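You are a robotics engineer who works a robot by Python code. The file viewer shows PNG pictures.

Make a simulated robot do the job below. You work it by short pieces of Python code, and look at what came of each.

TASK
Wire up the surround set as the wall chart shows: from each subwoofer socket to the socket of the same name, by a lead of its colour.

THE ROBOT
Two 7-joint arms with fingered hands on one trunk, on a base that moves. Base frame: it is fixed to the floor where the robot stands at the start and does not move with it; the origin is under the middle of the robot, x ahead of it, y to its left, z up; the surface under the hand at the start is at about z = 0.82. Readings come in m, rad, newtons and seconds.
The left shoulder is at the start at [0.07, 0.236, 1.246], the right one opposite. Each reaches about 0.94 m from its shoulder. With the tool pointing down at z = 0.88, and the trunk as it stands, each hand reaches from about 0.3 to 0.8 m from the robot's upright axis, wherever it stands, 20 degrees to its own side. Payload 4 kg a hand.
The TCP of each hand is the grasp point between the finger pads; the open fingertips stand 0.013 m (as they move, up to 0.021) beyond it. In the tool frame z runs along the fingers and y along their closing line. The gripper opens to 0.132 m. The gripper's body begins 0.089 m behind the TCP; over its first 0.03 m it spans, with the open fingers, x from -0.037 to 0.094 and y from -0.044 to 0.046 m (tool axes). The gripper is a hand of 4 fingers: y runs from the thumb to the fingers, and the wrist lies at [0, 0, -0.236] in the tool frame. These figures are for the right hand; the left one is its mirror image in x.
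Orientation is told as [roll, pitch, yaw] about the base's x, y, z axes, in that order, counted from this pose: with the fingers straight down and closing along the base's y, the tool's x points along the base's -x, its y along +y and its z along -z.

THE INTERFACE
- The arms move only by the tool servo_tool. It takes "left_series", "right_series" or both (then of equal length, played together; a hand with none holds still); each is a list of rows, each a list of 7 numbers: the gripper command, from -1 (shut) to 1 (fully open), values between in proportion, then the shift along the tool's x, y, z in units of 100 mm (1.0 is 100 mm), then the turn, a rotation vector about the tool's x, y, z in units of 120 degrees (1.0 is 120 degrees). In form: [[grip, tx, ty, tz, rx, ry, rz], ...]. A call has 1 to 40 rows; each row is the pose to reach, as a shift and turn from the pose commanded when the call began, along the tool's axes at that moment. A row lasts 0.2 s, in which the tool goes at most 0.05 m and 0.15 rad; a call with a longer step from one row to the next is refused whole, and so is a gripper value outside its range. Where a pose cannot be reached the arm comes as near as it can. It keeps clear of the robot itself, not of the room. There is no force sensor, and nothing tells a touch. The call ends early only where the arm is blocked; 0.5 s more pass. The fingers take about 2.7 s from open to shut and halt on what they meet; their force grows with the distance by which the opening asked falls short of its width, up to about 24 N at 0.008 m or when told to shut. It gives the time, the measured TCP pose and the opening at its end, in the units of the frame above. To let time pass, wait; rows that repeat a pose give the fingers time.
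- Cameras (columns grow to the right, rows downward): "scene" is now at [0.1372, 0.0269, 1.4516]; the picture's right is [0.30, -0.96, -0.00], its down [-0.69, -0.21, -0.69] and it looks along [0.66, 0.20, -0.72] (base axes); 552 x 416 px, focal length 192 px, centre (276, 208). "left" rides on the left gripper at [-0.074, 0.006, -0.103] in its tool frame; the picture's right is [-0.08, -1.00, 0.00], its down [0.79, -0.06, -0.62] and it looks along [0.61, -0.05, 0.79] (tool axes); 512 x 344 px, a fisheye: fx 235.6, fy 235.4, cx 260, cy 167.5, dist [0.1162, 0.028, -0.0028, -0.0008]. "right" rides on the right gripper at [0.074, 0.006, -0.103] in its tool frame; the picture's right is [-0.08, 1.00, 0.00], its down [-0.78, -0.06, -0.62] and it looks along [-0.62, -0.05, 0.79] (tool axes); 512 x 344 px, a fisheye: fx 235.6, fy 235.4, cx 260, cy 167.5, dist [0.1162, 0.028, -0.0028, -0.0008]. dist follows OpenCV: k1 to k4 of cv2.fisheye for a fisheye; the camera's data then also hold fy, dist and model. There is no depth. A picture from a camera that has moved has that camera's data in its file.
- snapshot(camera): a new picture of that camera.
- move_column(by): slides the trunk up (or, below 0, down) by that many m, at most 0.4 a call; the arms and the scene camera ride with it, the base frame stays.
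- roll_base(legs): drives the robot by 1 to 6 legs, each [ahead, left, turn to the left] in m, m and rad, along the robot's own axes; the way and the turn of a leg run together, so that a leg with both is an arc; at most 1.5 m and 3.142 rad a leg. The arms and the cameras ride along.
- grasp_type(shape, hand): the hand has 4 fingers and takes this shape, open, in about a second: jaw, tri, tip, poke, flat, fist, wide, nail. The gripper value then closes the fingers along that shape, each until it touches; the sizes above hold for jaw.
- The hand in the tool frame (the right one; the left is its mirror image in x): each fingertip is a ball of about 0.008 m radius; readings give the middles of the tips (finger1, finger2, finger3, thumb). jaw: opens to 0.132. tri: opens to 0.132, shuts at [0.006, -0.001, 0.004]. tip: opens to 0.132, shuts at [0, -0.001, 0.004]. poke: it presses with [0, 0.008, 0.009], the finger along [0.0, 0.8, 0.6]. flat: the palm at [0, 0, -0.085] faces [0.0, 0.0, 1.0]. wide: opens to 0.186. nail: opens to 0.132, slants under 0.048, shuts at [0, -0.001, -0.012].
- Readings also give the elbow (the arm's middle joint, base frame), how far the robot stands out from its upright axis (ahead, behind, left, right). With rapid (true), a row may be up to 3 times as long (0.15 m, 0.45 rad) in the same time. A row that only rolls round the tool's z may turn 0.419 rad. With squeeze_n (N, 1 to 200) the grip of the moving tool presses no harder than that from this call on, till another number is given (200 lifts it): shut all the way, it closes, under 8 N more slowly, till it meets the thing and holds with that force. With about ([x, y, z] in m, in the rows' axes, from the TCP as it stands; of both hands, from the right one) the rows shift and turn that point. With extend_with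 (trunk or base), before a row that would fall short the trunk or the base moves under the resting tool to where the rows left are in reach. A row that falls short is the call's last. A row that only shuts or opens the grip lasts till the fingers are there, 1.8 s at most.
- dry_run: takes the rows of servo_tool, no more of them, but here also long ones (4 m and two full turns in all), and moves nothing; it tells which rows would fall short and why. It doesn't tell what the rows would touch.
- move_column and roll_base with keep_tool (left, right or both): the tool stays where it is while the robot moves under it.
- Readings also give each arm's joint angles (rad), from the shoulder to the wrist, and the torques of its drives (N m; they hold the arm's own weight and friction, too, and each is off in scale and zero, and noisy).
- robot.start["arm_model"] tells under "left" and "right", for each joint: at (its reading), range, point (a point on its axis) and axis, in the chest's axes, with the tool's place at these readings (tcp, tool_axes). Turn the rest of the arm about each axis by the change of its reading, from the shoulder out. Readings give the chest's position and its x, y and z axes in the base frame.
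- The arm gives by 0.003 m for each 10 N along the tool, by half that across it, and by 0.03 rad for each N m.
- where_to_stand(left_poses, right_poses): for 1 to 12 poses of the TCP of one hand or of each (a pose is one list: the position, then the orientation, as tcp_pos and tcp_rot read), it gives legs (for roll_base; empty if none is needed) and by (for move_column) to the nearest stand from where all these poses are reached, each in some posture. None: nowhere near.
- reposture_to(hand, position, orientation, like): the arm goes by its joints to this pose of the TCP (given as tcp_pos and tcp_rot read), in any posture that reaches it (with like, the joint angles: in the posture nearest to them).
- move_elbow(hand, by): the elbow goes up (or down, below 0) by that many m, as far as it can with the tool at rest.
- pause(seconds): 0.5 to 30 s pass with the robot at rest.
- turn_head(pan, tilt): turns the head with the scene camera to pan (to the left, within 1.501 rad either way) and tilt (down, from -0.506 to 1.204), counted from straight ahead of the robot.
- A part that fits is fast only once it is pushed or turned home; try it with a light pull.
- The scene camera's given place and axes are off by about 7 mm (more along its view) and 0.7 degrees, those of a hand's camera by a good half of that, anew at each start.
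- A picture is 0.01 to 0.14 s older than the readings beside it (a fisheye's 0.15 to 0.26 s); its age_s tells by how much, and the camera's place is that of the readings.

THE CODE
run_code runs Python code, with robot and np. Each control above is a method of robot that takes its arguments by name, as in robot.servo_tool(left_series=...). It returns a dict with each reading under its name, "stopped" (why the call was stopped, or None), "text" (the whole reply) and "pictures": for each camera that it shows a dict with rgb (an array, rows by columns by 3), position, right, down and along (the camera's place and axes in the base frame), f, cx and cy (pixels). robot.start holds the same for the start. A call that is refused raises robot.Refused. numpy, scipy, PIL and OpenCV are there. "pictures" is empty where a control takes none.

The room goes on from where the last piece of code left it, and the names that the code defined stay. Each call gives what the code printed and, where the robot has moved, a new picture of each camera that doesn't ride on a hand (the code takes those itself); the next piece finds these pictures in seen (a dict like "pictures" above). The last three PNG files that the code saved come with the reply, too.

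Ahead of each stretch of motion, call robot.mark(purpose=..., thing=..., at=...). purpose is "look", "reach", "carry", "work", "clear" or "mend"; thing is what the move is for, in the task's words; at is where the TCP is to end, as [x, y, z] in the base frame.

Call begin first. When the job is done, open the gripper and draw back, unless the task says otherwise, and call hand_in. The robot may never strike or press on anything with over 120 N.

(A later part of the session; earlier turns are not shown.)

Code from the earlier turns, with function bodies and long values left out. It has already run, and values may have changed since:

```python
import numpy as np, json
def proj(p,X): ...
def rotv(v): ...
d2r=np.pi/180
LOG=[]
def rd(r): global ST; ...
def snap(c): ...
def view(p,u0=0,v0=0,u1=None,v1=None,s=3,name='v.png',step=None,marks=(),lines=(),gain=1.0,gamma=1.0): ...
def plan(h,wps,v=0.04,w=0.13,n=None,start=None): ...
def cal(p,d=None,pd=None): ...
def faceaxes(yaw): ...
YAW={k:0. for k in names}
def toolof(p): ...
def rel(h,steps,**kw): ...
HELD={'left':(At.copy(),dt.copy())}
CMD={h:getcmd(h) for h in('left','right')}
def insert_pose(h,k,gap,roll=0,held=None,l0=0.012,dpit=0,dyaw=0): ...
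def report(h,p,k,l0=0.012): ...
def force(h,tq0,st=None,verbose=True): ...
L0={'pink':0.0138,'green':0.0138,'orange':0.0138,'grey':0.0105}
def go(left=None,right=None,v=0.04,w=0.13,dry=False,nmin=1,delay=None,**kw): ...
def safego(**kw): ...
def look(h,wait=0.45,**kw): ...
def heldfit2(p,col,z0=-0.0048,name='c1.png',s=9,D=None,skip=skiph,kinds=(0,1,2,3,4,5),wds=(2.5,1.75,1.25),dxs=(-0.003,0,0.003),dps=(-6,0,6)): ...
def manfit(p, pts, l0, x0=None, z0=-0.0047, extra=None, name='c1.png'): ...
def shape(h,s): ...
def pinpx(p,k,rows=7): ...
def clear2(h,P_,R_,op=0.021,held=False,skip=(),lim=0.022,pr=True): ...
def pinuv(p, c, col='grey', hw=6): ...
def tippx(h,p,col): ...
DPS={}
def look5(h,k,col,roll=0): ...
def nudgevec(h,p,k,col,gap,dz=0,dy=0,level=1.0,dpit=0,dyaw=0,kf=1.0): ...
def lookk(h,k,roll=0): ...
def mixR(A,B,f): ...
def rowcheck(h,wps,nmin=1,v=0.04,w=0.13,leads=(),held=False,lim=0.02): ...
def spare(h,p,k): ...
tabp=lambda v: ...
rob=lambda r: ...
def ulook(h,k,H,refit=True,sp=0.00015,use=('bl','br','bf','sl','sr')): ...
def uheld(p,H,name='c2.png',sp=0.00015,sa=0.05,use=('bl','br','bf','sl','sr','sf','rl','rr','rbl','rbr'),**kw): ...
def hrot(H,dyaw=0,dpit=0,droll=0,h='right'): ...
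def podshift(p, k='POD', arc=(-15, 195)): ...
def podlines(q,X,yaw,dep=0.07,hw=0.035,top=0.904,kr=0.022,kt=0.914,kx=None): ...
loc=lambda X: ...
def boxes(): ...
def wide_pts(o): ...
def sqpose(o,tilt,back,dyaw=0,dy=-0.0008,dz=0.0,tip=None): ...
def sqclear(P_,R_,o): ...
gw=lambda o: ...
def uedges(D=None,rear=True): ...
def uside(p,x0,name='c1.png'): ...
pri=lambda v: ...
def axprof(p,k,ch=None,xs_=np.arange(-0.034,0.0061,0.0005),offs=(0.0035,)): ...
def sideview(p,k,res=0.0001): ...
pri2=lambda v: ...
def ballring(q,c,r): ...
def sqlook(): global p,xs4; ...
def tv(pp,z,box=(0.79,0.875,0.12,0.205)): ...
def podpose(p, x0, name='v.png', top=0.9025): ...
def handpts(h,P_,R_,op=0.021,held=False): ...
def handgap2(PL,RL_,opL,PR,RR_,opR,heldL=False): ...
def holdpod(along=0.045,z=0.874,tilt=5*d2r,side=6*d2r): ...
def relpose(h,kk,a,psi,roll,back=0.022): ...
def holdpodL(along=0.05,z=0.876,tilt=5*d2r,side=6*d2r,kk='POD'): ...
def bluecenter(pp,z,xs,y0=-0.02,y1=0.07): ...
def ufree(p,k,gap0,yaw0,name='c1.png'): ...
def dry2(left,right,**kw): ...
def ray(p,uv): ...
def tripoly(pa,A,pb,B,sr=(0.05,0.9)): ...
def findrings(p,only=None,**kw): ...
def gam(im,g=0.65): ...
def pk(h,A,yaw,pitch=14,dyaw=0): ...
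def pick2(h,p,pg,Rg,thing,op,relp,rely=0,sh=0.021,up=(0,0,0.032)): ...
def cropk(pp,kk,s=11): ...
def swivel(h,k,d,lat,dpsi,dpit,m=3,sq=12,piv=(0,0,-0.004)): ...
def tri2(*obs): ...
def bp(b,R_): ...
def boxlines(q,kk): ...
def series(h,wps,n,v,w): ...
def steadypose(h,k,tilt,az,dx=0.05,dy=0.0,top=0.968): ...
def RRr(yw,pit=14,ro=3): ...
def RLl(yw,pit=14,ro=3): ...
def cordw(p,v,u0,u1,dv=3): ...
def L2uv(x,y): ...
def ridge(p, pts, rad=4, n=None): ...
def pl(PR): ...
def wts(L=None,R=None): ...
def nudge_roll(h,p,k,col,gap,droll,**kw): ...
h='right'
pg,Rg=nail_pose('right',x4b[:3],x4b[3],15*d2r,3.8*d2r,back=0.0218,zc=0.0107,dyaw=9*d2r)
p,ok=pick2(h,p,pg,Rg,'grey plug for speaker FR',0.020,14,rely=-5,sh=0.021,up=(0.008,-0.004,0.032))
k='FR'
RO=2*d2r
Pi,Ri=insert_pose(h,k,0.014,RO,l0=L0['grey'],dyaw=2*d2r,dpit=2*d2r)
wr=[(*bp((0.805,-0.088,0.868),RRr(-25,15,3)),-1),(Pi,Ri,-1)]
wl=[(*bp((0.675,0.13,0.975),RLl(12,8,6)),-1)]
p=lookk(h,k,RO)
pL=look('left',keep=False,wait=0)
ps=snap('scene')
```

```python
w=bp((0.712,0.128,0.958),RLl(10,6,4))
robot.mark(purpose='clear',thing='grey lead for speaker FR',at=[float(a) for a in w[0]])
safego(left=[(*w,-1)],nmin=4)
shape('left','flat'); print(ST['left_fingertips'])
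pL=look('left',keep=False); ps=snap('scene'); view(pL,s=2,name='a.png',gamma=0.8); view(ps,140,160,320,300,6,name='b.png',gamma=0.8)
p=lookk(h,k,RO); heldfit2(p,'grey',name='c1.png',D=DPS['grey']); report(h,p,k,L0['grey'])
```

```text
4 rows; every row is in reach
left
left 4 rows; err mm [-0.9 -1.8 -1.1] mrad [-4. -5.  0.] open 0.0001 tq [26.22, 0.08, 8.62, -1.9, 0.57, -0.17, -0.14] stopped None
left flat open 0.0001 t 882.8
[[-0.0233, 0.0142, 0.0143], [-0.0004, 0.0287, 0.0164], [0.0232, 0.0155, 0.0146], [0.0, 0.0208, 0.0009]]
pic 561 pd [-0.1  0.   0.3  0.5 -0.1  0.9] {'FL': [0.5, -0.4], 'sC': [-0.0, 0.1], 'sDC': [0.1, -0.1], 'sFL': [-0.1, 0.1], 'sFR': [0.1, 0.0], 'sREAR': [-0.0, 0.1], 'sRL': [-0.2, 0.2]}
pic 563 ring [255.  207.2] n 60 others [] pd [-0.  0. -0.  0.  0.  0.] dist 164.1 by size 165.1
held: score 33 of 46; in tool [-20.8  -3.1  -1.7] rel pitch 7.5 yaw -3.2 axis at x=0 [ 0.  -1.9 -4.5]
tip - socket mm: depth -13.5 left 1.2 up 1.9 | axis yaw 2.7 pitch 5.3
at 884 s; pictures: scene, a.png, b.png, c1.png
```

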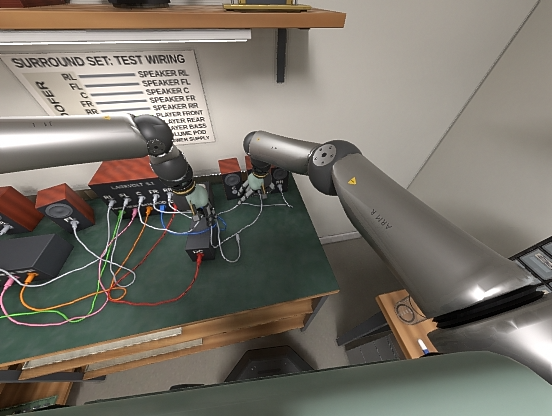

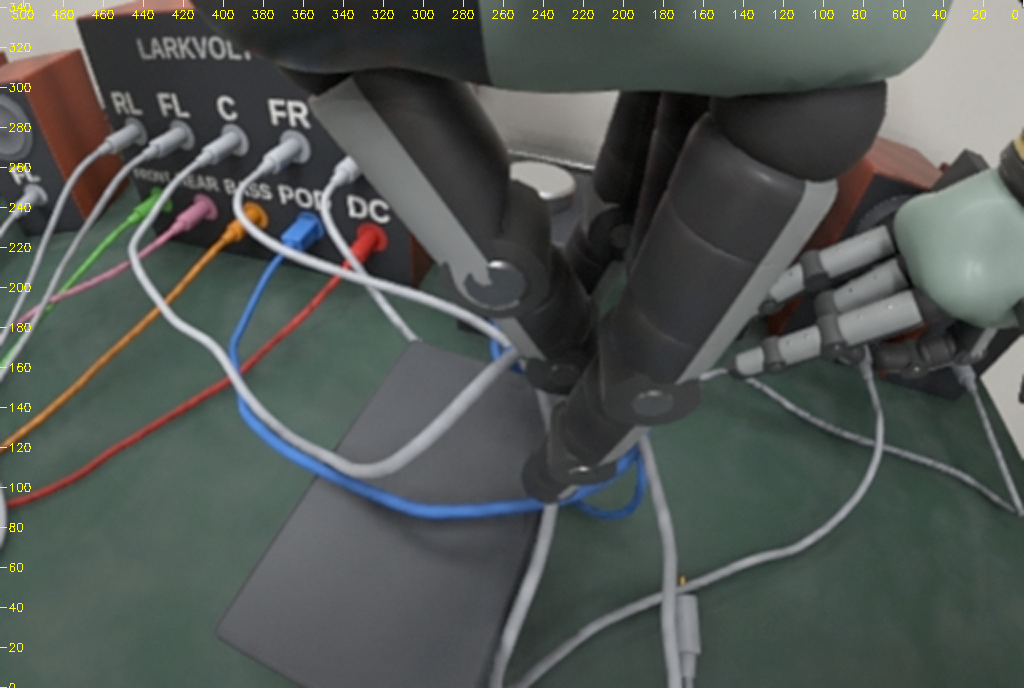

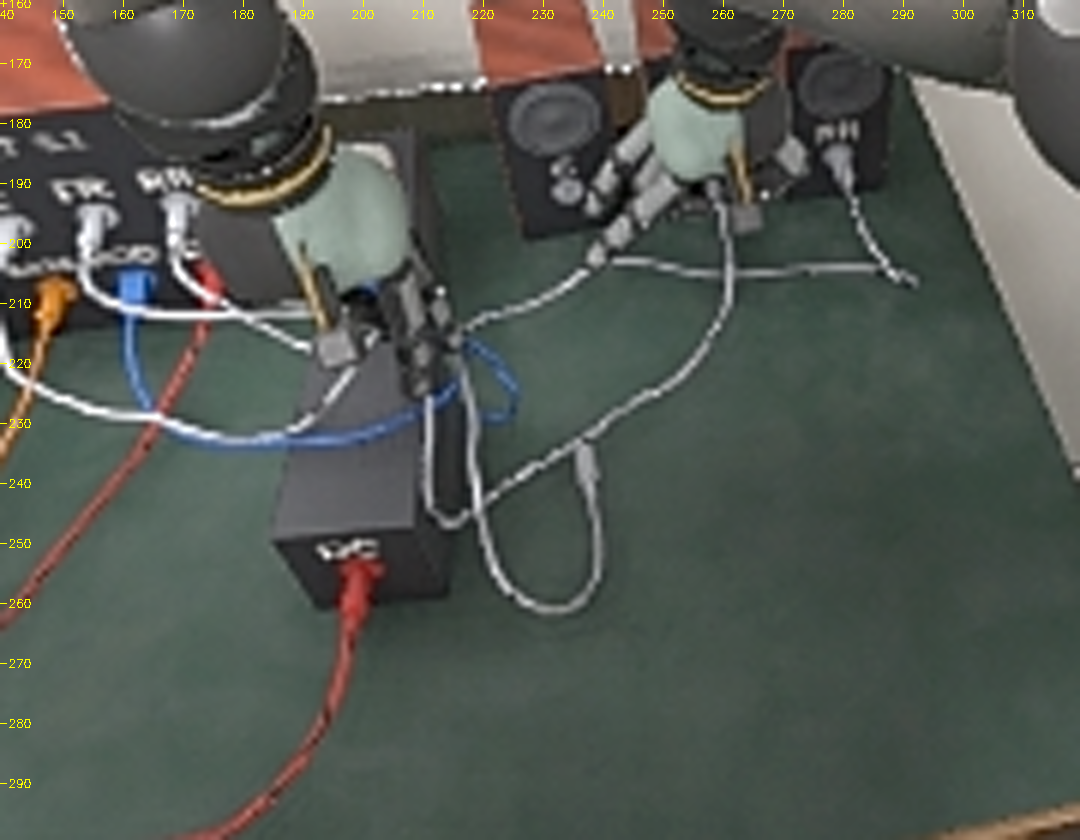

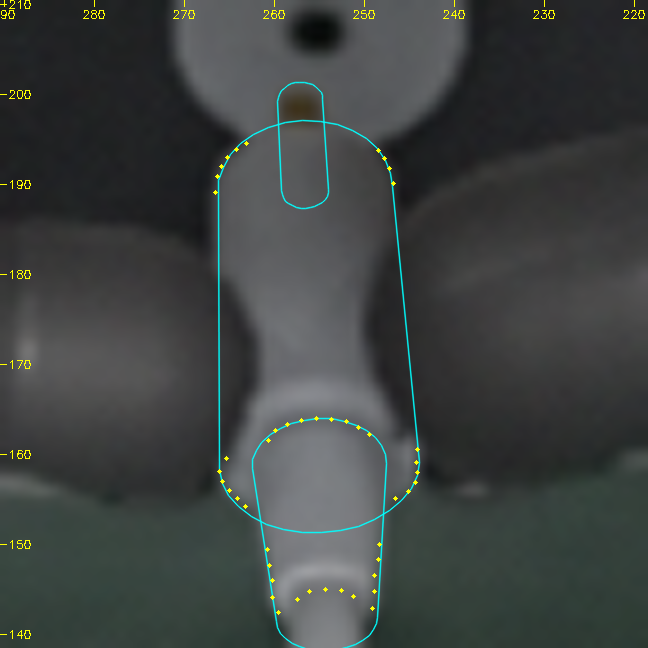

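```python
for a in LOG:
    for hh in('left','right'):
        f=a.get(hh+'_fingertips')
        if f and f[0][2]>0.012 and a['time']>380: print(round(a['time']),hh,a[hh+'_opening'],f[1],f[3])
print(ST['right_opening'],ST['text'][:1500])
view(pL,170,60,320,220,6,name='a.png',gamma=0.6)
```

```text
382 right 0.0001 [-0.0001, 0.0346, 0.0164] [0.0001, 0.024, -0.0003]
383 right 0.0001 [-0.0001, 0.0346, 0.0164] [0.0001, 0.024, -0.0003]
384 right 0.0001 [-0.0001, 0.0346, 0.0164] [0.0001, 0.024, -0.0003]
386 right 0.0001 [0.0001, 0.0249, 0.0155] [-0.0006, 0.0178, 0.0034]
388 right 0.0001 [0.0001, 0.0249, 0.0155] [-0.0006, 0.0178, 0.0034]
389 right 0.0001 [0.0001, 0.0249, 0.0155] [-0.0006, 0.0178, 0.0034]
390 right 0.0001 [0.0001, 0.0249, 0.0155] [-0.0006, 0.0178, 0.0034]
390 right 0.0001 [0.0001, 0.0249, 0.0155] [-0.0006, 0.0178, 0.0034]
391 right 0.0001 [-0.0001, 0.0243, 0.0156] [-0.0002, 0.0158, 0.0032]
392 right 0.0001 [-0.0004, 0.0248, 0.0159] [-0.0002, 0.0158, 0.0032]
393 right 0.0001 [-0.0004, 0.0248, 0.0159] [-0.0002, 0.0158, 0.0032]
394 right 0.0001 [-0.0004, 0.0248, 0.0159] [-0.0002, 0.0158, 0.0032]
396 right 0.0001 [-0.0004, 0.0248, 0.0159] [-0.0002, 0.0158, 0.0032]
398 right 0.0001 [-0.0004, 0.0248, 0.0159] [-0.0002, 0.0158, 0.0032]
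399 right 0.0001 [-0.0004, 0.0248, 0.0159] [-0.0003, 0.0172, 0.0031]
400 right 0.0001 [-0.0004, 0.0248, 0.0159] [0.0003, 0.0179, 0.003]
402 right 0.0001 [0.0003, 0.0301, 0.0158] [-0.0001, 0.0211, 0.0018]
404 right 0.0001 [-0.0004, 0.0329, 0.0159] [0.0, 0.0226, 0.0014]
409 right 0.0001 [0.0004, 0.0336, 0.0157] [0.0001, 0.0238, 0.0004]
705 left 0.0001 [-0.0004, 0.0315, 0.0158] [-0.0003, 0.0213, 0.0025]
712 left 0.0001 [-0.0002, 0.0338, 0.0162] [0.0, 0.0227, 0.0014]
714 left 0.0001 [-0.0002, 0.0338, 0.0162] [0.0, 0.0227, 0.0014]
717 left 0.0001 [-0.0002, 0.0338, 0.0162] [0.0, 0.0227, 0.0014]
719 left 0.0001 [-0.0002, 0.0338, 0.0162] [0.0, 0.0227, 0.0014]
721 left 0.0001 [-0.0002, 0.0338, 0.0162] [0.0, 0.0227, 0.0014]
723 left 0.0001 [-0.0002, 0.0338, 0.0162] [0.0, 0.0227, 0.0014]
725 left 0.0001 [-0.0002, 0.0338, 0.0162] [0.0, 0.0227, 0.0014]
726 left 0.0001 [-0.0002, 0.0338, 0.0162] [0.0, 0.0227, 0.0014]
729 left 0.0001 [-0.0002, 0.0338, 0.0162] [0.0, 0.0227, 0.0014]
730 left 0.0001 [-0.0004, 0.0256, 0.0176] [0.0007, 0.0174, 0.004]
732 left 0.0001 [0.0008, 0.0279, 0.0172] [0.0, 0.0187, 0.0028]
732 left 0.0001 [0.0008, 0.0279, 0.0172] [0.0, 0.0187, 0.0028]
734 left 0.0001 [0.0008, 0.0279, 0.0172] [0.0, 0.0187, 0.0028]
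735 left 0.0001 [0.0008, 0.0279, 0.0172] [0.0, 0.0187, 0.0028]
736 left 0.0001 [0.0008, 0.0279, 0.0172] [0.0, 0.0187, 0.0028]
738 left 0.0001 [0.0008, 0.0279, 0.0172] [0.0, 0.0187, 0.0028]
740 left 0.0001 [0.0008, 0.0279, 0.0172] [0.0, 0.0187, 0.0028]
742 left 0.0001 [0.0008, 0.0279, 0.0172] [0.0, 0.0187, 0.0028]
743 left 0.0001 [0.0008, 0.0279, 0.0172] [0.0, 0.0187, 0.0028]
744 left 0.0001 [0.0008, 0.0279, 0.0172] [0.0, 0.0187, 0.0028]
745 left 0.0001 [0.0005, 0.0324, 0.0156] [0.0003, 0.0228, 0.0016]
750 left 0.0001 [-0.0008, 0.034, 0.0158] [-0.0002, 0.0207, 0.0023]
883 left 0.0001 [-0.0004, 0.0287, 0.0164] [0.0, 0.0208, 0.0009]
0.0049 time: 882.8
left_tcp_pos: [0.7127, 0.1257, 0.9451]
left_tcp_rot: [0.075, 0.109, -2.959]
left_opening: 0.0001
left_shape: flat
left_fingertips: [[-0.0233, 0.0142, 0.0143], [-0.0004, 0.0287, 0.0164], [0.0232, 0.0155, 0.0146], [0.0, 0.0208, 0.0009]]
left_joint angles: [1.892, 0.627, -1.972, 1.801, -1.218, 0.103, 1.442]
left_joint torques: [27.1, -0.34, 8.49, -1.5, 0.46, 0.01, -0.14]
left_elbow: [0.5336, 0.3819, 1.3238]
right_tcp_pos: [0.8725, -0.0792, 0.8586]
right_tcp_rot: [0.023, -0.225, 0.1]
right_opening: 0.0049
right_shape: nail
right_fingertips: [[0.0233, 0.0912, -0.0031], [-0.0002, 0.0087, -0.0109], [-0.0231, 0.0823, 0.0021], [0.0, -0.0142, -0.0119]]
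right_joint angles: [1.609, -0.169, -2.285, 0.604, -0.929, 0.459, 0.799]
right_joint torques: [24.73, -1.32, 4.94, -3.66, 0.08, 0.26, 0.25]
right_elbow: [0.5293, -0.1893, 1.2317]
trunk travel left (down, up): [-0.72, 0.22]
robot x, y, heading: [0.138, 0.0039, -0.096]
stands out: [0.759, 0.288, 0.495, 0.301]
chest position: [0.1429, 0.0046, 1.2413]
chest axes: [[0.9951, -0.0988, -0.0045], [0.0988, 0.9951, -0.0011], [0.0046, 0.0006, 1.0]]
head pan, tilt: [-0.098, 0.85]
at 884 s; pictures: a.png
```

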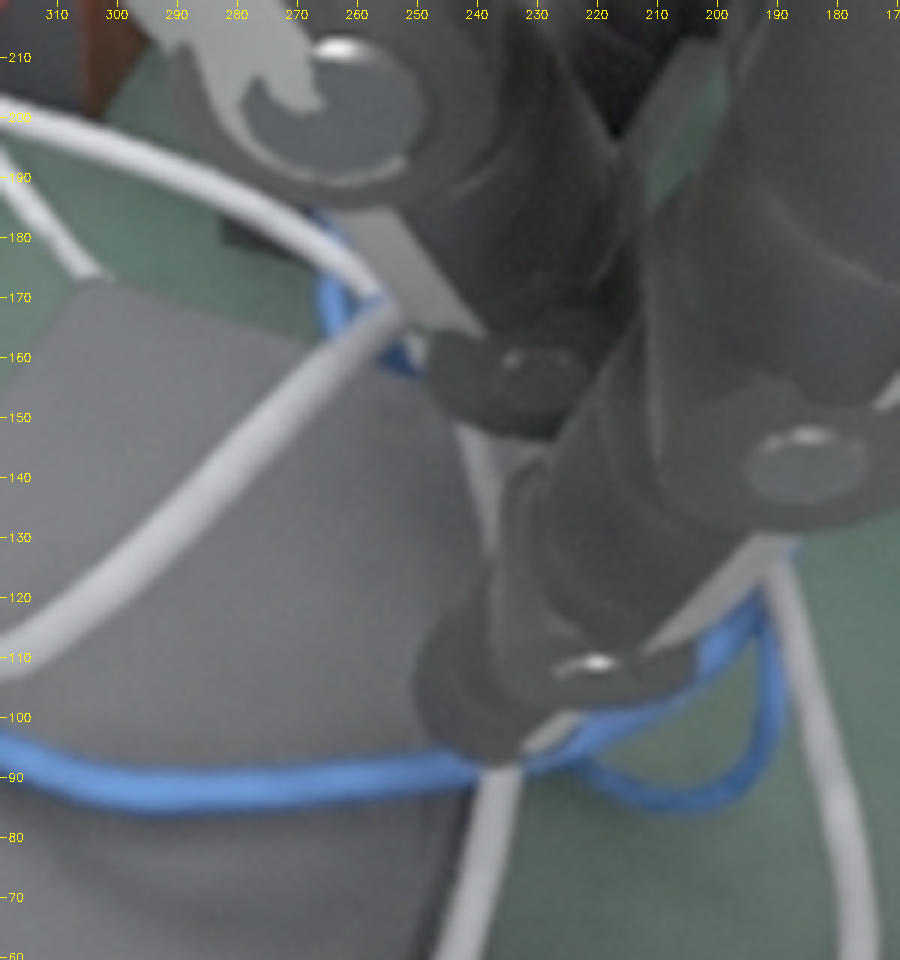

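```python
w=(CMD['left'][0]+np.array([0.002,0.0,0.055]),CMD['left'][1])
safego(left=[(*w,1)],nmin=3)
pL=look('left',keep=False); view(pL,s=2,name='a.png',gamma=0.8)
for az in (108,100,116):
    Ps,Rs=steadypose('left','FR',62,az,0.049,0.004); print(az,Ps.round(3),end=' '); clear2('left',Ps,Rs,0.0,False,lim=0.03)
    print('   gap to right',handgap2(Ps,Rs,0.0,*insert_pose('right','FR',-0.004,RO,l0=L0['grey'],dyaw=3*d2r,dpit=4*d2r),0.006))
for dp in (0,3,5):
    P_,R_=insert_pose(h,k,-0.0035,RO,l0=L0['grey'],dyaw=3*d2r,dpit=dp*d2r); print(dp,end=' '); clear2(h,P_,R_,0.006,False)
```

```text
3 rows; every row is in reach
left
left 3 rows; err mm [ 0.2 -0.1  1.2] mrad [-2.  4.  2.] open 0.0001 tq [25.47, -1.07, 8.99, -3.14, 0.47, -0.14, -0.09] stopped None
pic 564 pd [-0.1  0.2 -0.  -0.1  0.2  0.6] {'FL': [0.4, -0.3], 'sC': [-0.0, -0.0], 'sDC': [0.1, -0.1], 'sFL': [-0.1, 0.1], 'sFR': [0.0, 0.2], 'sFRONT': [-0.3, -0.0], 'sREAR': [-0.1, 0.0], 'sRL': [-0.2, 0.1], 'sRR': [0.3, -0.0]}
108 [ 0.965 -0.076  1.01 ] clear wall cam 4 | C f1P 11 | FR f1D 13
   gap to right (0.023, 'f3P', 'body-25,30,-105')
100 [ 0.965 -0.076  1.01 ] clear wall cam -12 | C f1P 11 | FR f1D 13
   gap to right (0.031, 'f3D', 'body-25,30,-105')
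116 [ 0.964 -0.076  1.01 ] clear C f1P 11 | FR f3P 12 | wall cam 21
   gap to right (0.015, 'f3P', 'body-25,30,-140')
0 clear FR body-25,-30,-105 -3 | C f3 0 | RR thP 8
3 clear C f3 1 | FR body-25,-30,-105 3 | RR thP 10
5 clear C f3 1 | FR body-25,-30,-105 6 | RR thP 11
at 886 s; pictures: scene, a.png
```

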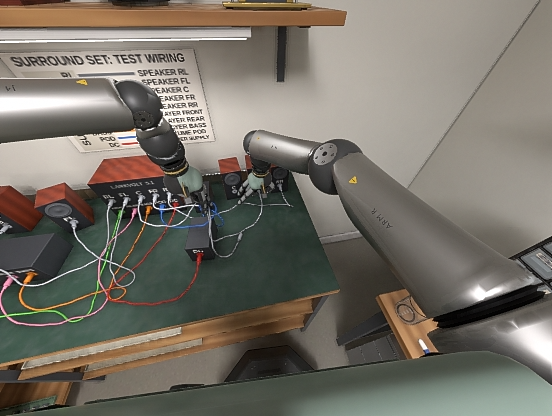

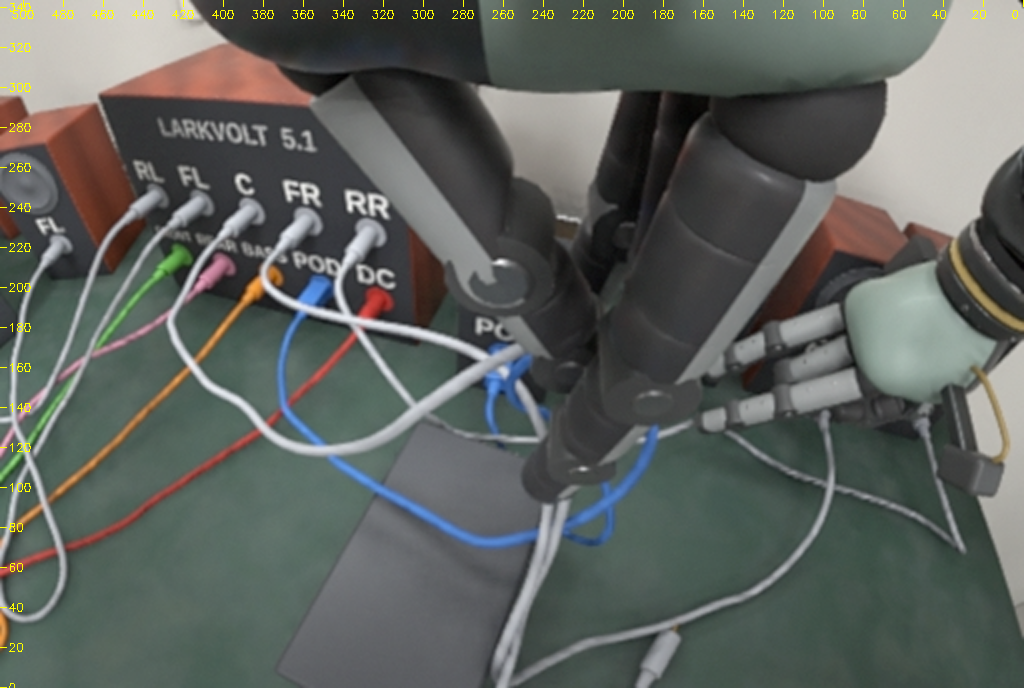

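```python
ps=snap('scene'); view(ps,160,175,260,265,10,name='b.png',gamma=0.7); view(pL,170,50,320,220,6,name='a.png',gamma=0.55); print(ST['left_fingertips'])
P_,R_=toolof(pL); W=P_+np.array(ST['left_fingertips'])@R_.T; print(W.round(3),proj(cal(ps),W).round(1),proj(cal(pL),W).round(1))
```

```text
[[-0.023, 0.0095, 0.0137], [0.0005, 0.0335, 0.0174], [0.0231, 0.0097, 0.0141], [0.0006, 0.0218, 0.0009]]
[[0.696 0.113 0.987]
 [0.724 0.093 0.987]
 [0.741 0.121 0.991]
 [0.72  0.106 1.003]] [[203.4 211.2]
 [210.1 203.8]
 [201.  200.3]
 [204.7 201.8]] [[236.6 107.2]
 [197.7 137.6]
 [234.5 171.5]
 [211.9 153.8]]
at 886 s; pictures: b.png, a.png
```

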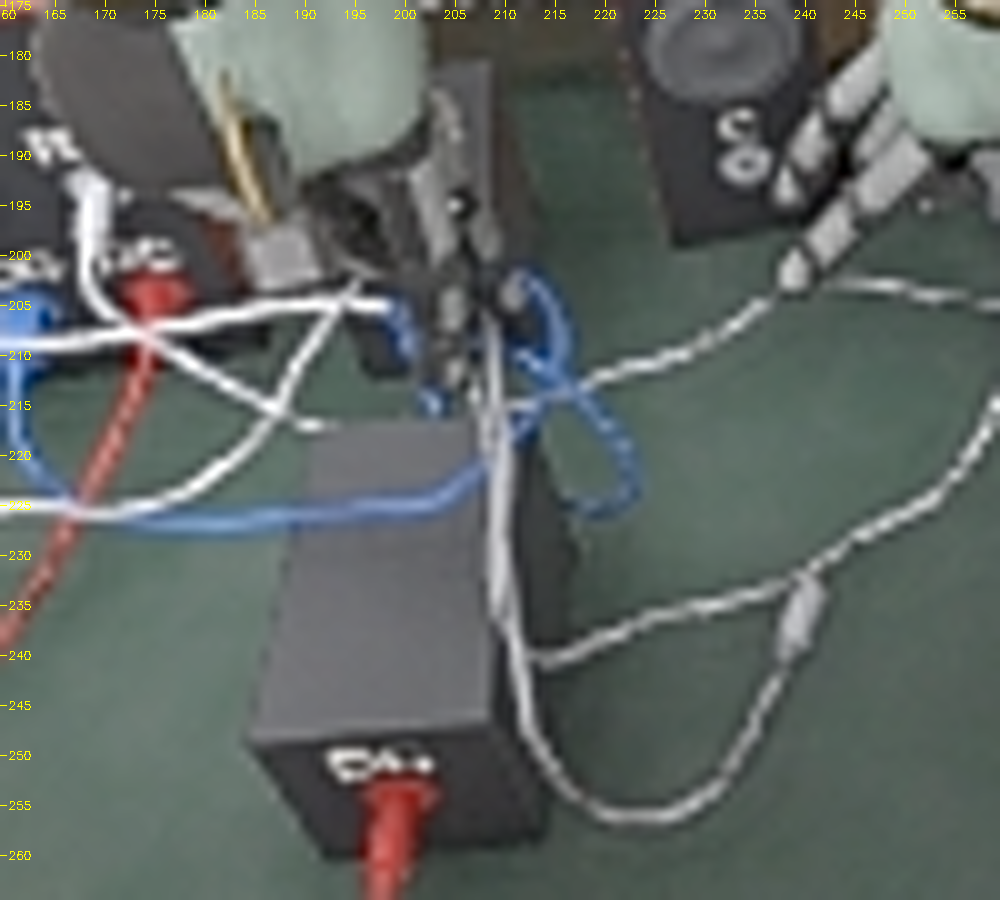

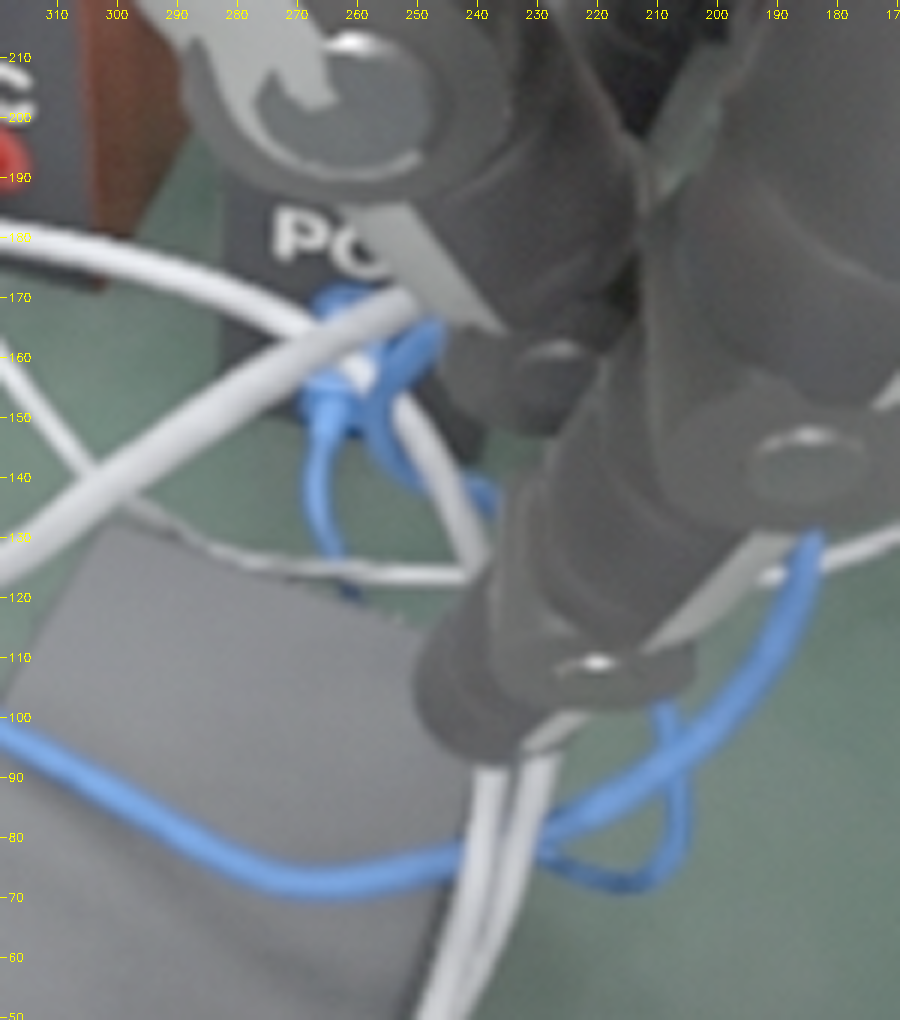

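```python
robot.mark(purpose='mend',thing='grey lead for speaker C',at=[0.715,0.135,1.02])
P0_,R0_=CMD['left']
safego(left=[(P0_+np.array([0,0.012,-0.045]),R0_,1)],nmin=3)
shape('left','jaw'); print(ST['left_fingertips'])
pL=look('left',keep=False,wait=0.3); ps=snap('scene'); view(pL,s=2,name='a.png',gamma=0.8); view(ps,160,175,280,275,9,name='b.png',gamma=0.7)
```

```text
3 rows; every row is in reach
left
left 3 rows; err mm [ 1.2 -0.2  0.3] mrad [-4. -1.  1.] open 0.0001 tq [25.8, -0.21, 8.44, -1.32, 0.49, -0.1, -0.09] stopped None
left jaw open 0.1318 t 887.7
[[-0.0226, 0.0706, 0.0074], [0.0006, 0.0701, 0.0068], [0.0235, 0.0713, 0.0061], [-0.0001, -0.0694, 0.0066]]
pic 566 pd [-0.2 -0.2  0.4  0.7 -0.1  1. ] {'FL': [0.6, -0.3], 'sDC': [-0.1, -0.1], 'sFL': [-0.0, 0.2], 'sRL': [-0.1, 0.2], 'sRR': [-0.1, 0.0]}
at 888 s; pictures: scene, a.png, b.png
```

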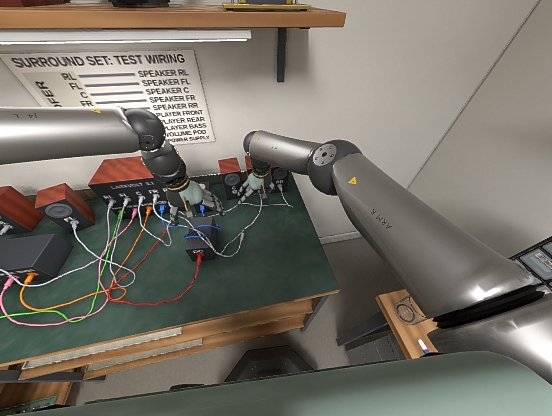

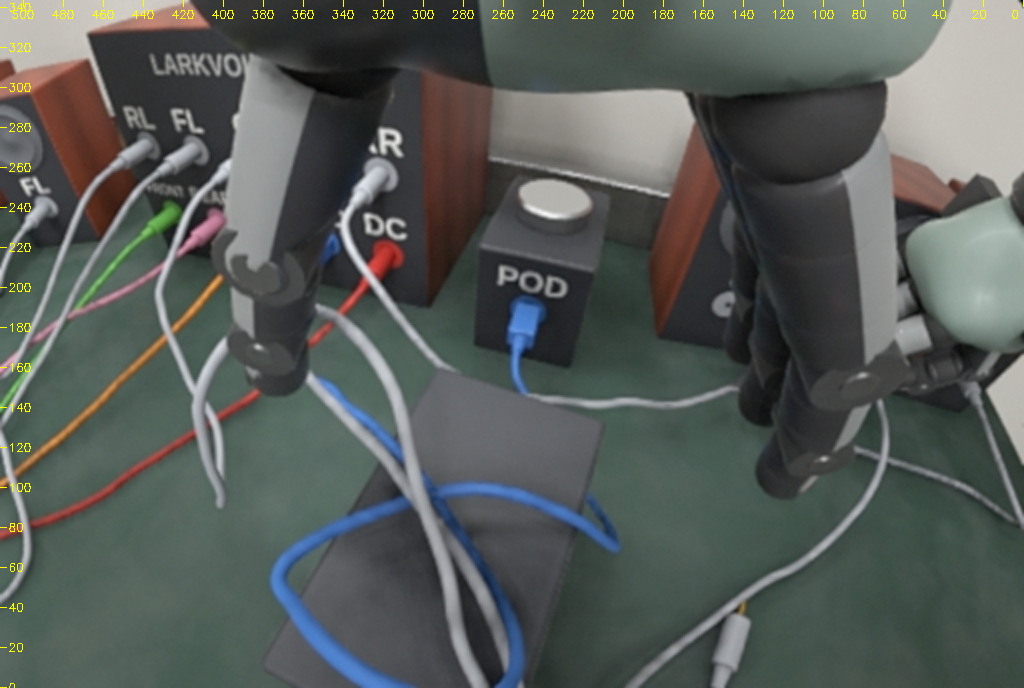

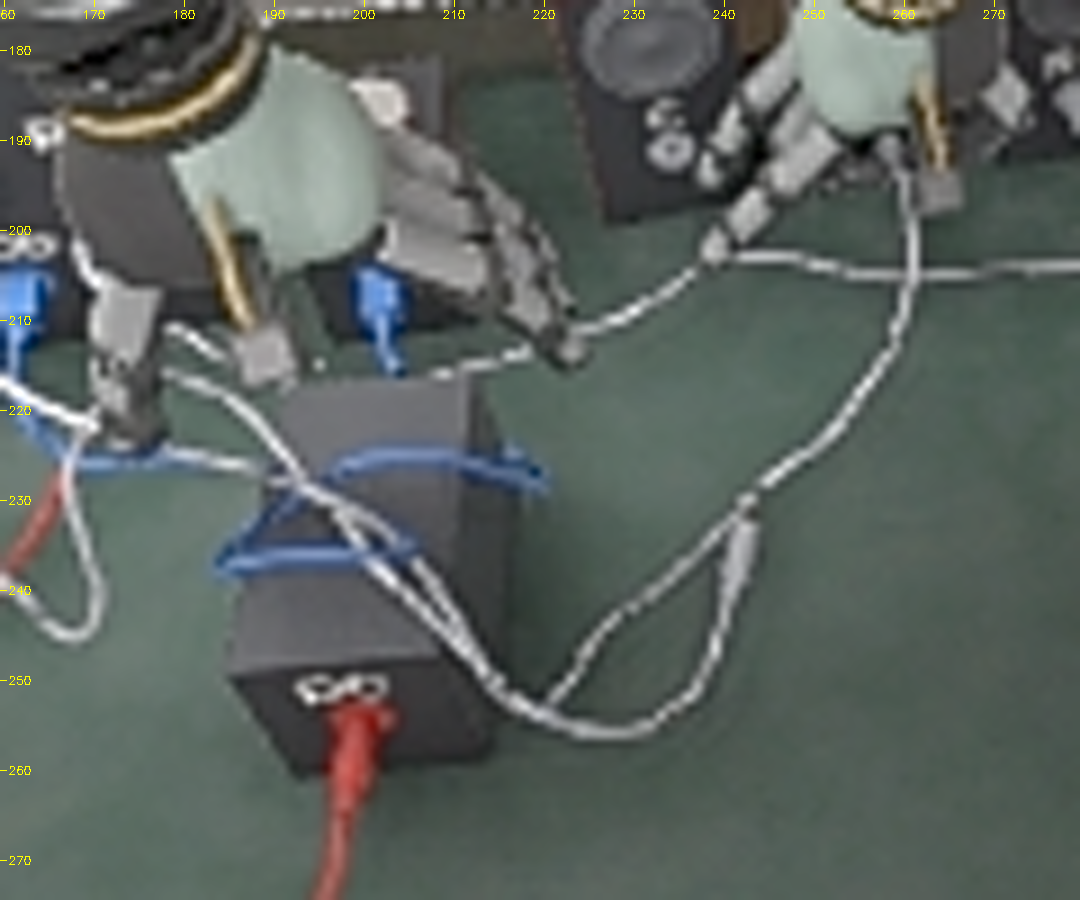

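```python
Ps,Rs=steadypose('left','FR',62,110,0.049,0.004); P0_,R0_=CMD['left']
robot.mark(purpose='reach',thing='speaker FR',at=[float(a) for a in Ps])
wa=(np.array([0.76,0.115,1.05]),mixR(R0_,Rs,0.25))
safego(left=[(P0_+np.array([0.002,0,0.045]),R0_,1),(*wa,1)],nmin=5)
shape('left','flat')
wl=[(np.array([0.88,0.04,1.075]),mixR(R0_,Rs,0.75),1),(np.array([0.95,-0.03,1.05]),Rs,1),(Ps+np.array([0,0,0.009]),Rs,1)]
res=rowcheck('left',wl,nmin=10); r=go(left=wl,dry=True,nmin=10)
n_=max(plan('left',wl,0.04,0.13,start=CMD['left']),10); rows=series('left',wl,n_,0.04,0.13)
print([handgap2(CMD['left'][0]+CMD['left'][1]@np.array(r_[1:4])/10,CMD['left'][1]@rotv(np.array(r_[4:])*2*np.pi/3),0,*CMD['right'],0.005)[0] for r_ in rows])
ps=snap('scene'); view(ps,140,160,320,300,6,name='b.png',gamma=0.8)
```

```text
9 rows; every row is in reach
left
left 9 rows; err mm [ 1.3  0.  -1.6] mrad [-3. -3.  6.] open 0.132 tq [24.87, -0.38, 8.34, -3.16, 0.63, -0.42, -0.04] stopped None
left flat open 0.0 t 891.6
left 20 rows {'wall': (8.0, 'cam', 19), 'C': (20.0, 'f1P', 19)}
20 rows; every row is in reach
left
[0.124, 0.122, 0.119, 0.114, 0.108, 0.102, 0.096, 0.091, 0.085, 0.079, 0.073, 0.068, 0.065, 0.062, 0.061, 0.058, 0.054, 0.05, 0.043, 0.04]
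at 892 s; pictures: scene, b.png
```

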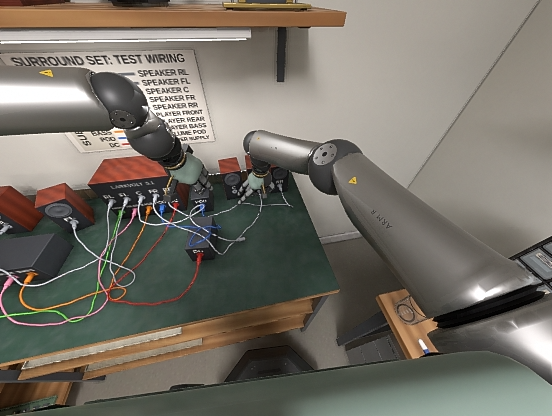

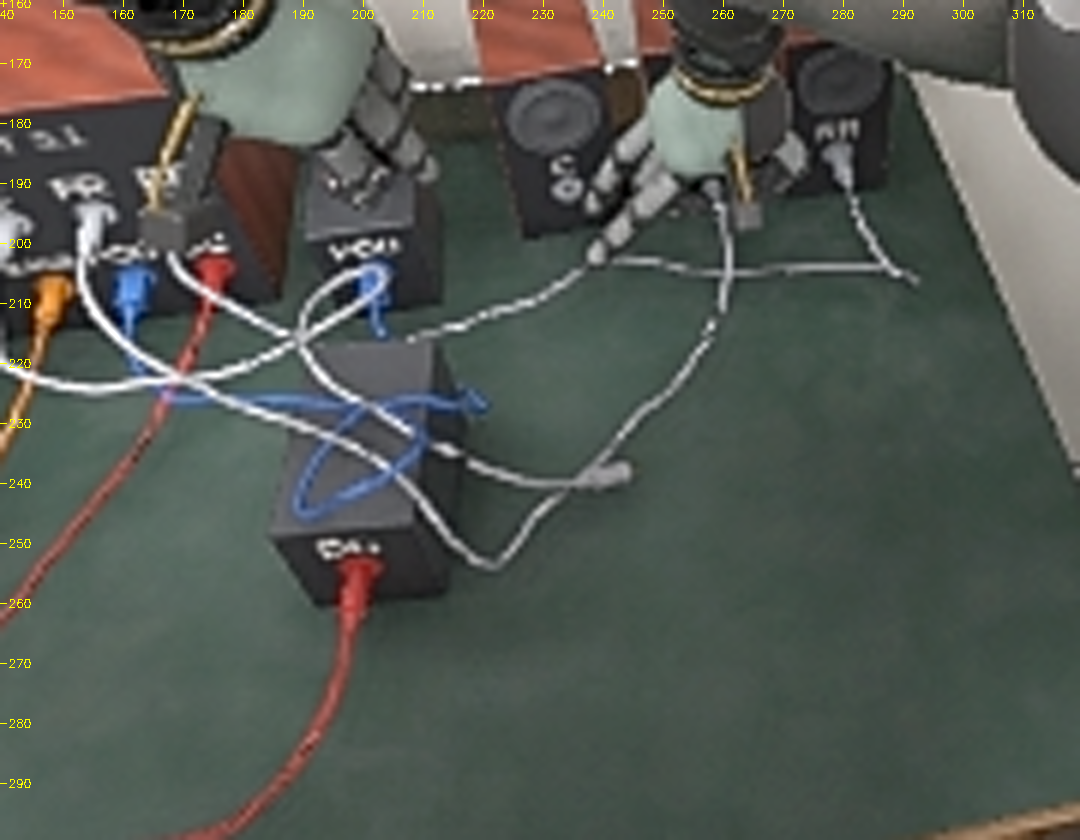

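```python
pL=look('left',keep=False,wait=0.2); view(pL,s=2,name='a.png',gamma=0.7); P_,R_=toolof(pL); W=P_+np.array(ST['left_fingertips'])@R_.T; print(W.round(3),proj(cal(ps),W).round(1))
p=lookk(h,k,RO); heldfit2(p,'grey',name='c1.png',D=DPS['grey']); report(h,p,k,L0['grey']); print(ST['right_opening'])
```

```text
pic 569 pd [-0.6  0.3 -0.2  0.4  1.   0.7] {'sBASS': [0.0, -0.0], 'sC': [0.0, 0.1], 'sDC': [-0.1, -0.2], 'sFR': [0.1, 0.1], 'sPOD': [0.1, -0.1], 'sRR': [-0.0, -0.1]}
[[0.744 0.111 1.024]
 [0.756 0.088 1.032]
 [0.78  0.09  1.044]
 [0.754 0.098 1.044]] [[201.5 192.2]
 [208.7 186.8]
 [207.1 179.1]
 [204.5 184.7]]
pic 570 ring [255.1 207.3] n 60 others [] pd [ 0.1  0.   0.2  0.  -0.2  0. ] dist 164.4 by size 165.1
held: score 29 of 45; in tool [-20.8  -3.1  -1.9] rel pitch 6.9 yaw -3.2 axis at x=0 [ 0.  -1.9 -4.4]
tip - socket mm: depth -13.8 left 1.1 up 2.3 | axis yaw 2.8 pitch 6.0
0.0049
at 892 s; pictures: a.png, c1.png
```

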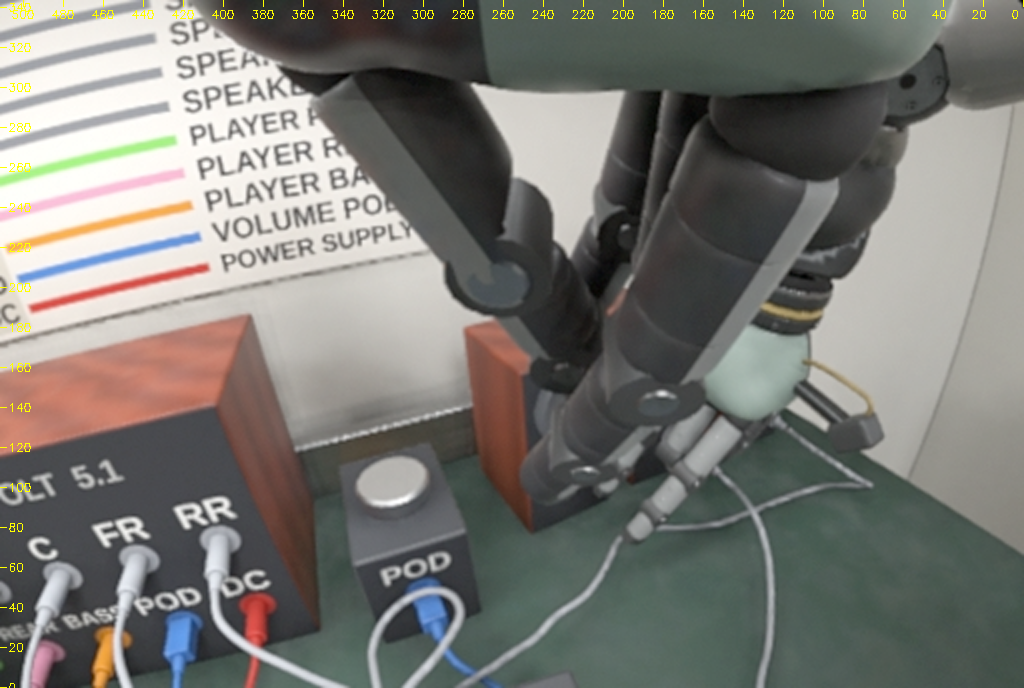

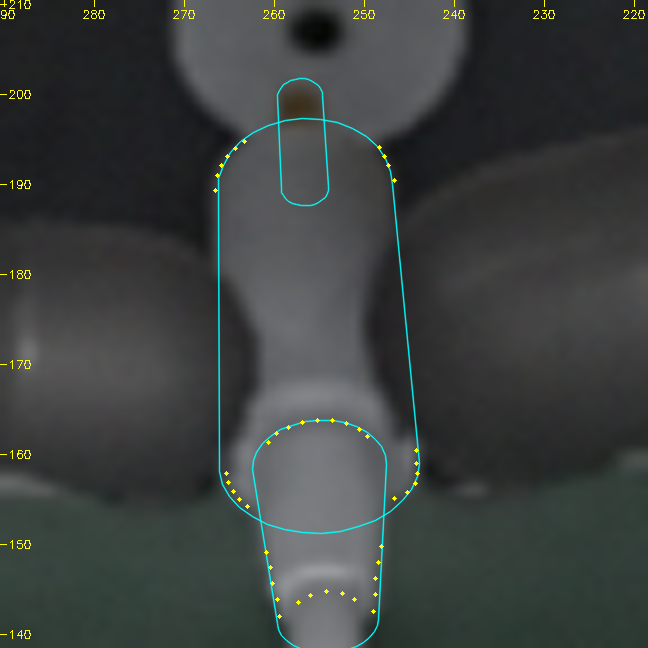

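```python
robot.mark(purpose='reach',thing='speaker FR',at=[float(a) for a in Ps])
safego(left=wl,nmin=10,w=0.145,squeeze_n=5)
tqL=ST['left_joint torques']; print(ST['left_fingertips'])
robot.mark(purpose='work',thing='speaker FR',at=[float(a) for a in Ps])
rel('left',[(1,np.array([-0.002,0.005,-0.024])*f) for f in (0.35,0.65,0.87,1)]); force('left',tqL)
p=lookk(h,k,RO); heldfit2(p,'grey',name='c1.png',D=DPS['grey']); report(h,p,k,L0['grey']); view(snap('scene'),190,110,320,230,7,name='b.png',gamma=0.8)
```

```text
19 rows; every row is in reach
left
left 19 rows; err mm [-2.5 -1.1 -1.9] mrad [ 2. -2.  1.] open 0.0 tq [35.5, 0.86, 6.57, -3.8, 1.74, -0.11, -0.14] stopped None
[[-0.0236, 0.0087, 0.0136], [0.0007, 0.0329, 0.0169], [0.0231, 0.0088, 0.0141], [0.0002, 0.0208, 0.0011]]
left 4 rows; err mm [-1.7  0.3 13.5] mrad [-12. -13.  -0.] open 0.0 tq [17.69, 0.78, 0.03, -1.25, -2.25, 0.0, -0.17] stopped None
left cmd [ 0.9627 -0.0714  0.995 ] [-1.0826e+00 -2.0000e-04  3.4850e-01] res 0.0008 meas [0.9608, -0.0708, 1.0088] [-1.098, -0.008, 0.349] 1.0
force on world N [  3.7  -2.5 -19.1] res [-4.18  1.09  0.89 -0.42  0.12  0.01 -0.03]
pic 571 ring [255.2 206.6] n 58 others [] pd [ 0.4 -0.2  0.8 -0.1 -0.8 -0.2] dist 165.0 by size 167.9
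held: score 29 of 46; in tool [-20.5  -3.   -1.9] rel pitch 7.1 yaw -3.2 axis at x=0 [ 0.  -1.8 -4.4]
tip - socket mm: depth -14.3 left 1.1 up 2.8 | axis yaw 2.7 pitch 5.8
at 898 s; pictures: scene, c1.png, b.png
```

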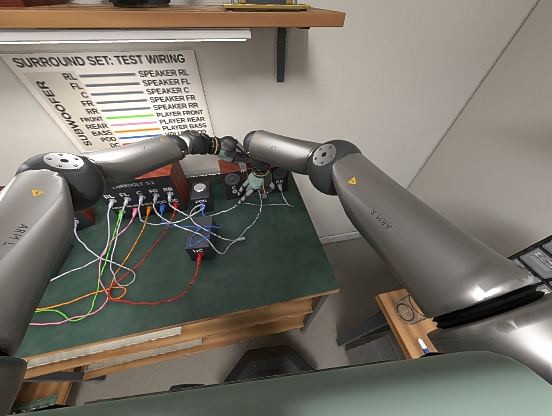

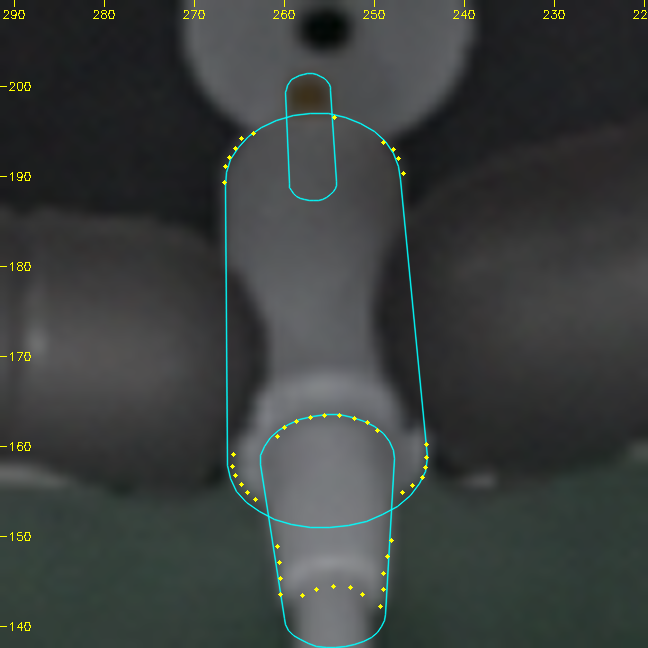

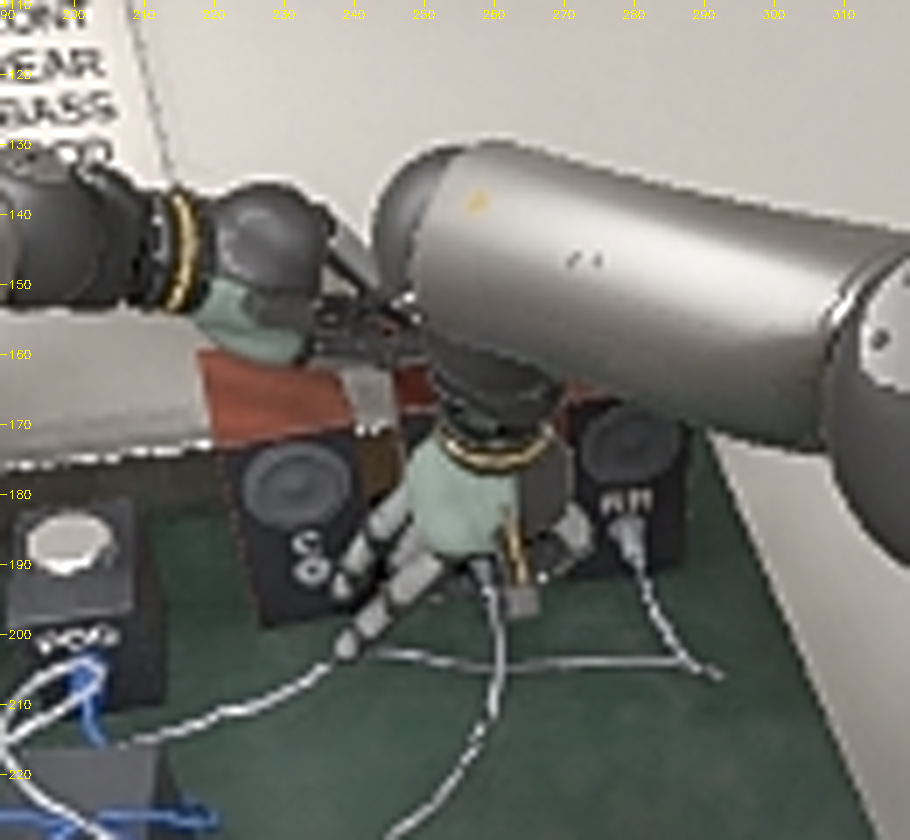

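```python
sh,rv=nudgevec(h,p,k,'grey',0.0025,dpit=3.5*d2r,dyaw=4*d2r)
robot.mark(purpose='carry',thing='grey plug for speaker FR',at=[float(a) for a in CMD[h][0]+sh])
rel(h,[(-1,sh*f,rv*f) for f in (0.4,0.8,1)],squeeze_n=5)
p=lookk(h,k,RO); heldfit2(p,'grey',name='c1.png',D=DPS['grey']); p=look5(h,k,'grey',RO); pinpx(p,k); print(tippx(h,p,'grey').round(1),pinuv(p,tippx(h,p,'grey'))); spare(h,p,'C')
```

```text
nudge [11.5 -1.8 -1.6] [-0.2  2.3  1.3]
right 3 rows; err mm [-1.5 -0.6  0.4] mrad [-2. -7. -4.] open 0.0049 tq [25.04, -1.23, 2.69, -5.04, -0.08, 0.22, 0.21] stopped None
pic 573 ring [257.4 203.6] n 59 others [] pd [ 0.   0.4  0.1  0.2 -0.1  0.3] dist 155.7 by size 156.1
held: score 30 of 48; in tool [-20.4  -2.8  -1.8] rel pitch 7.2 yaw -2.6 axis at x=0 [ 0.  -1.8 -4.4]
pic 574 ring [257.4 203.6] n 58 others [] pd [ 0.   0.4  0.1  0.2 -0.1  0.3] dist 155.7 by size 156.3
tip - socket mm: depth -5.4 left 0.1 up 0.0 | axis yaw 4.3 pitch 3.8
hole [257.4 203.6] cols from 263
207 [59 58 57 53 48 44 42 43 45 48 48 45 43]
206 [59 58 54 45 32 27 26 29 36 44 48 46 42]
205 [59 57 48 29 12  6  6  7 19 35 45 45 42]
204 [56 50 38 14  1  1  2  2 11 28 40 43 41]
203 [57 50 39 15  3  3  3  3 12 26 39 42 40]
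202 [59 55 46 30 15  6  4  8 21 33 42 42 41]
201 [59 58 54 45 31 22 20 25 33 40 42 42 42]
200 [59 59 57 51 37 30 29 31 38 42 42 42 41]
199 [58 59 57 48 37 33 31 31 35 40 42 42 41]
198 [58 59 57 46 36 35 34 32 34 39 41 40 41]
[257.8 199.2] [257.37 199.37   6.88]
spare tips [[23.3, 91.2, -3.1], [-23.1, 82.3, 2.1]] front gap mm [53.5  6.8] world [[0.846, 0.007, 0.859], [0.893, 0.004, 0.862]]
at 900 s; pictures: scene, c1.png, c2.png
```

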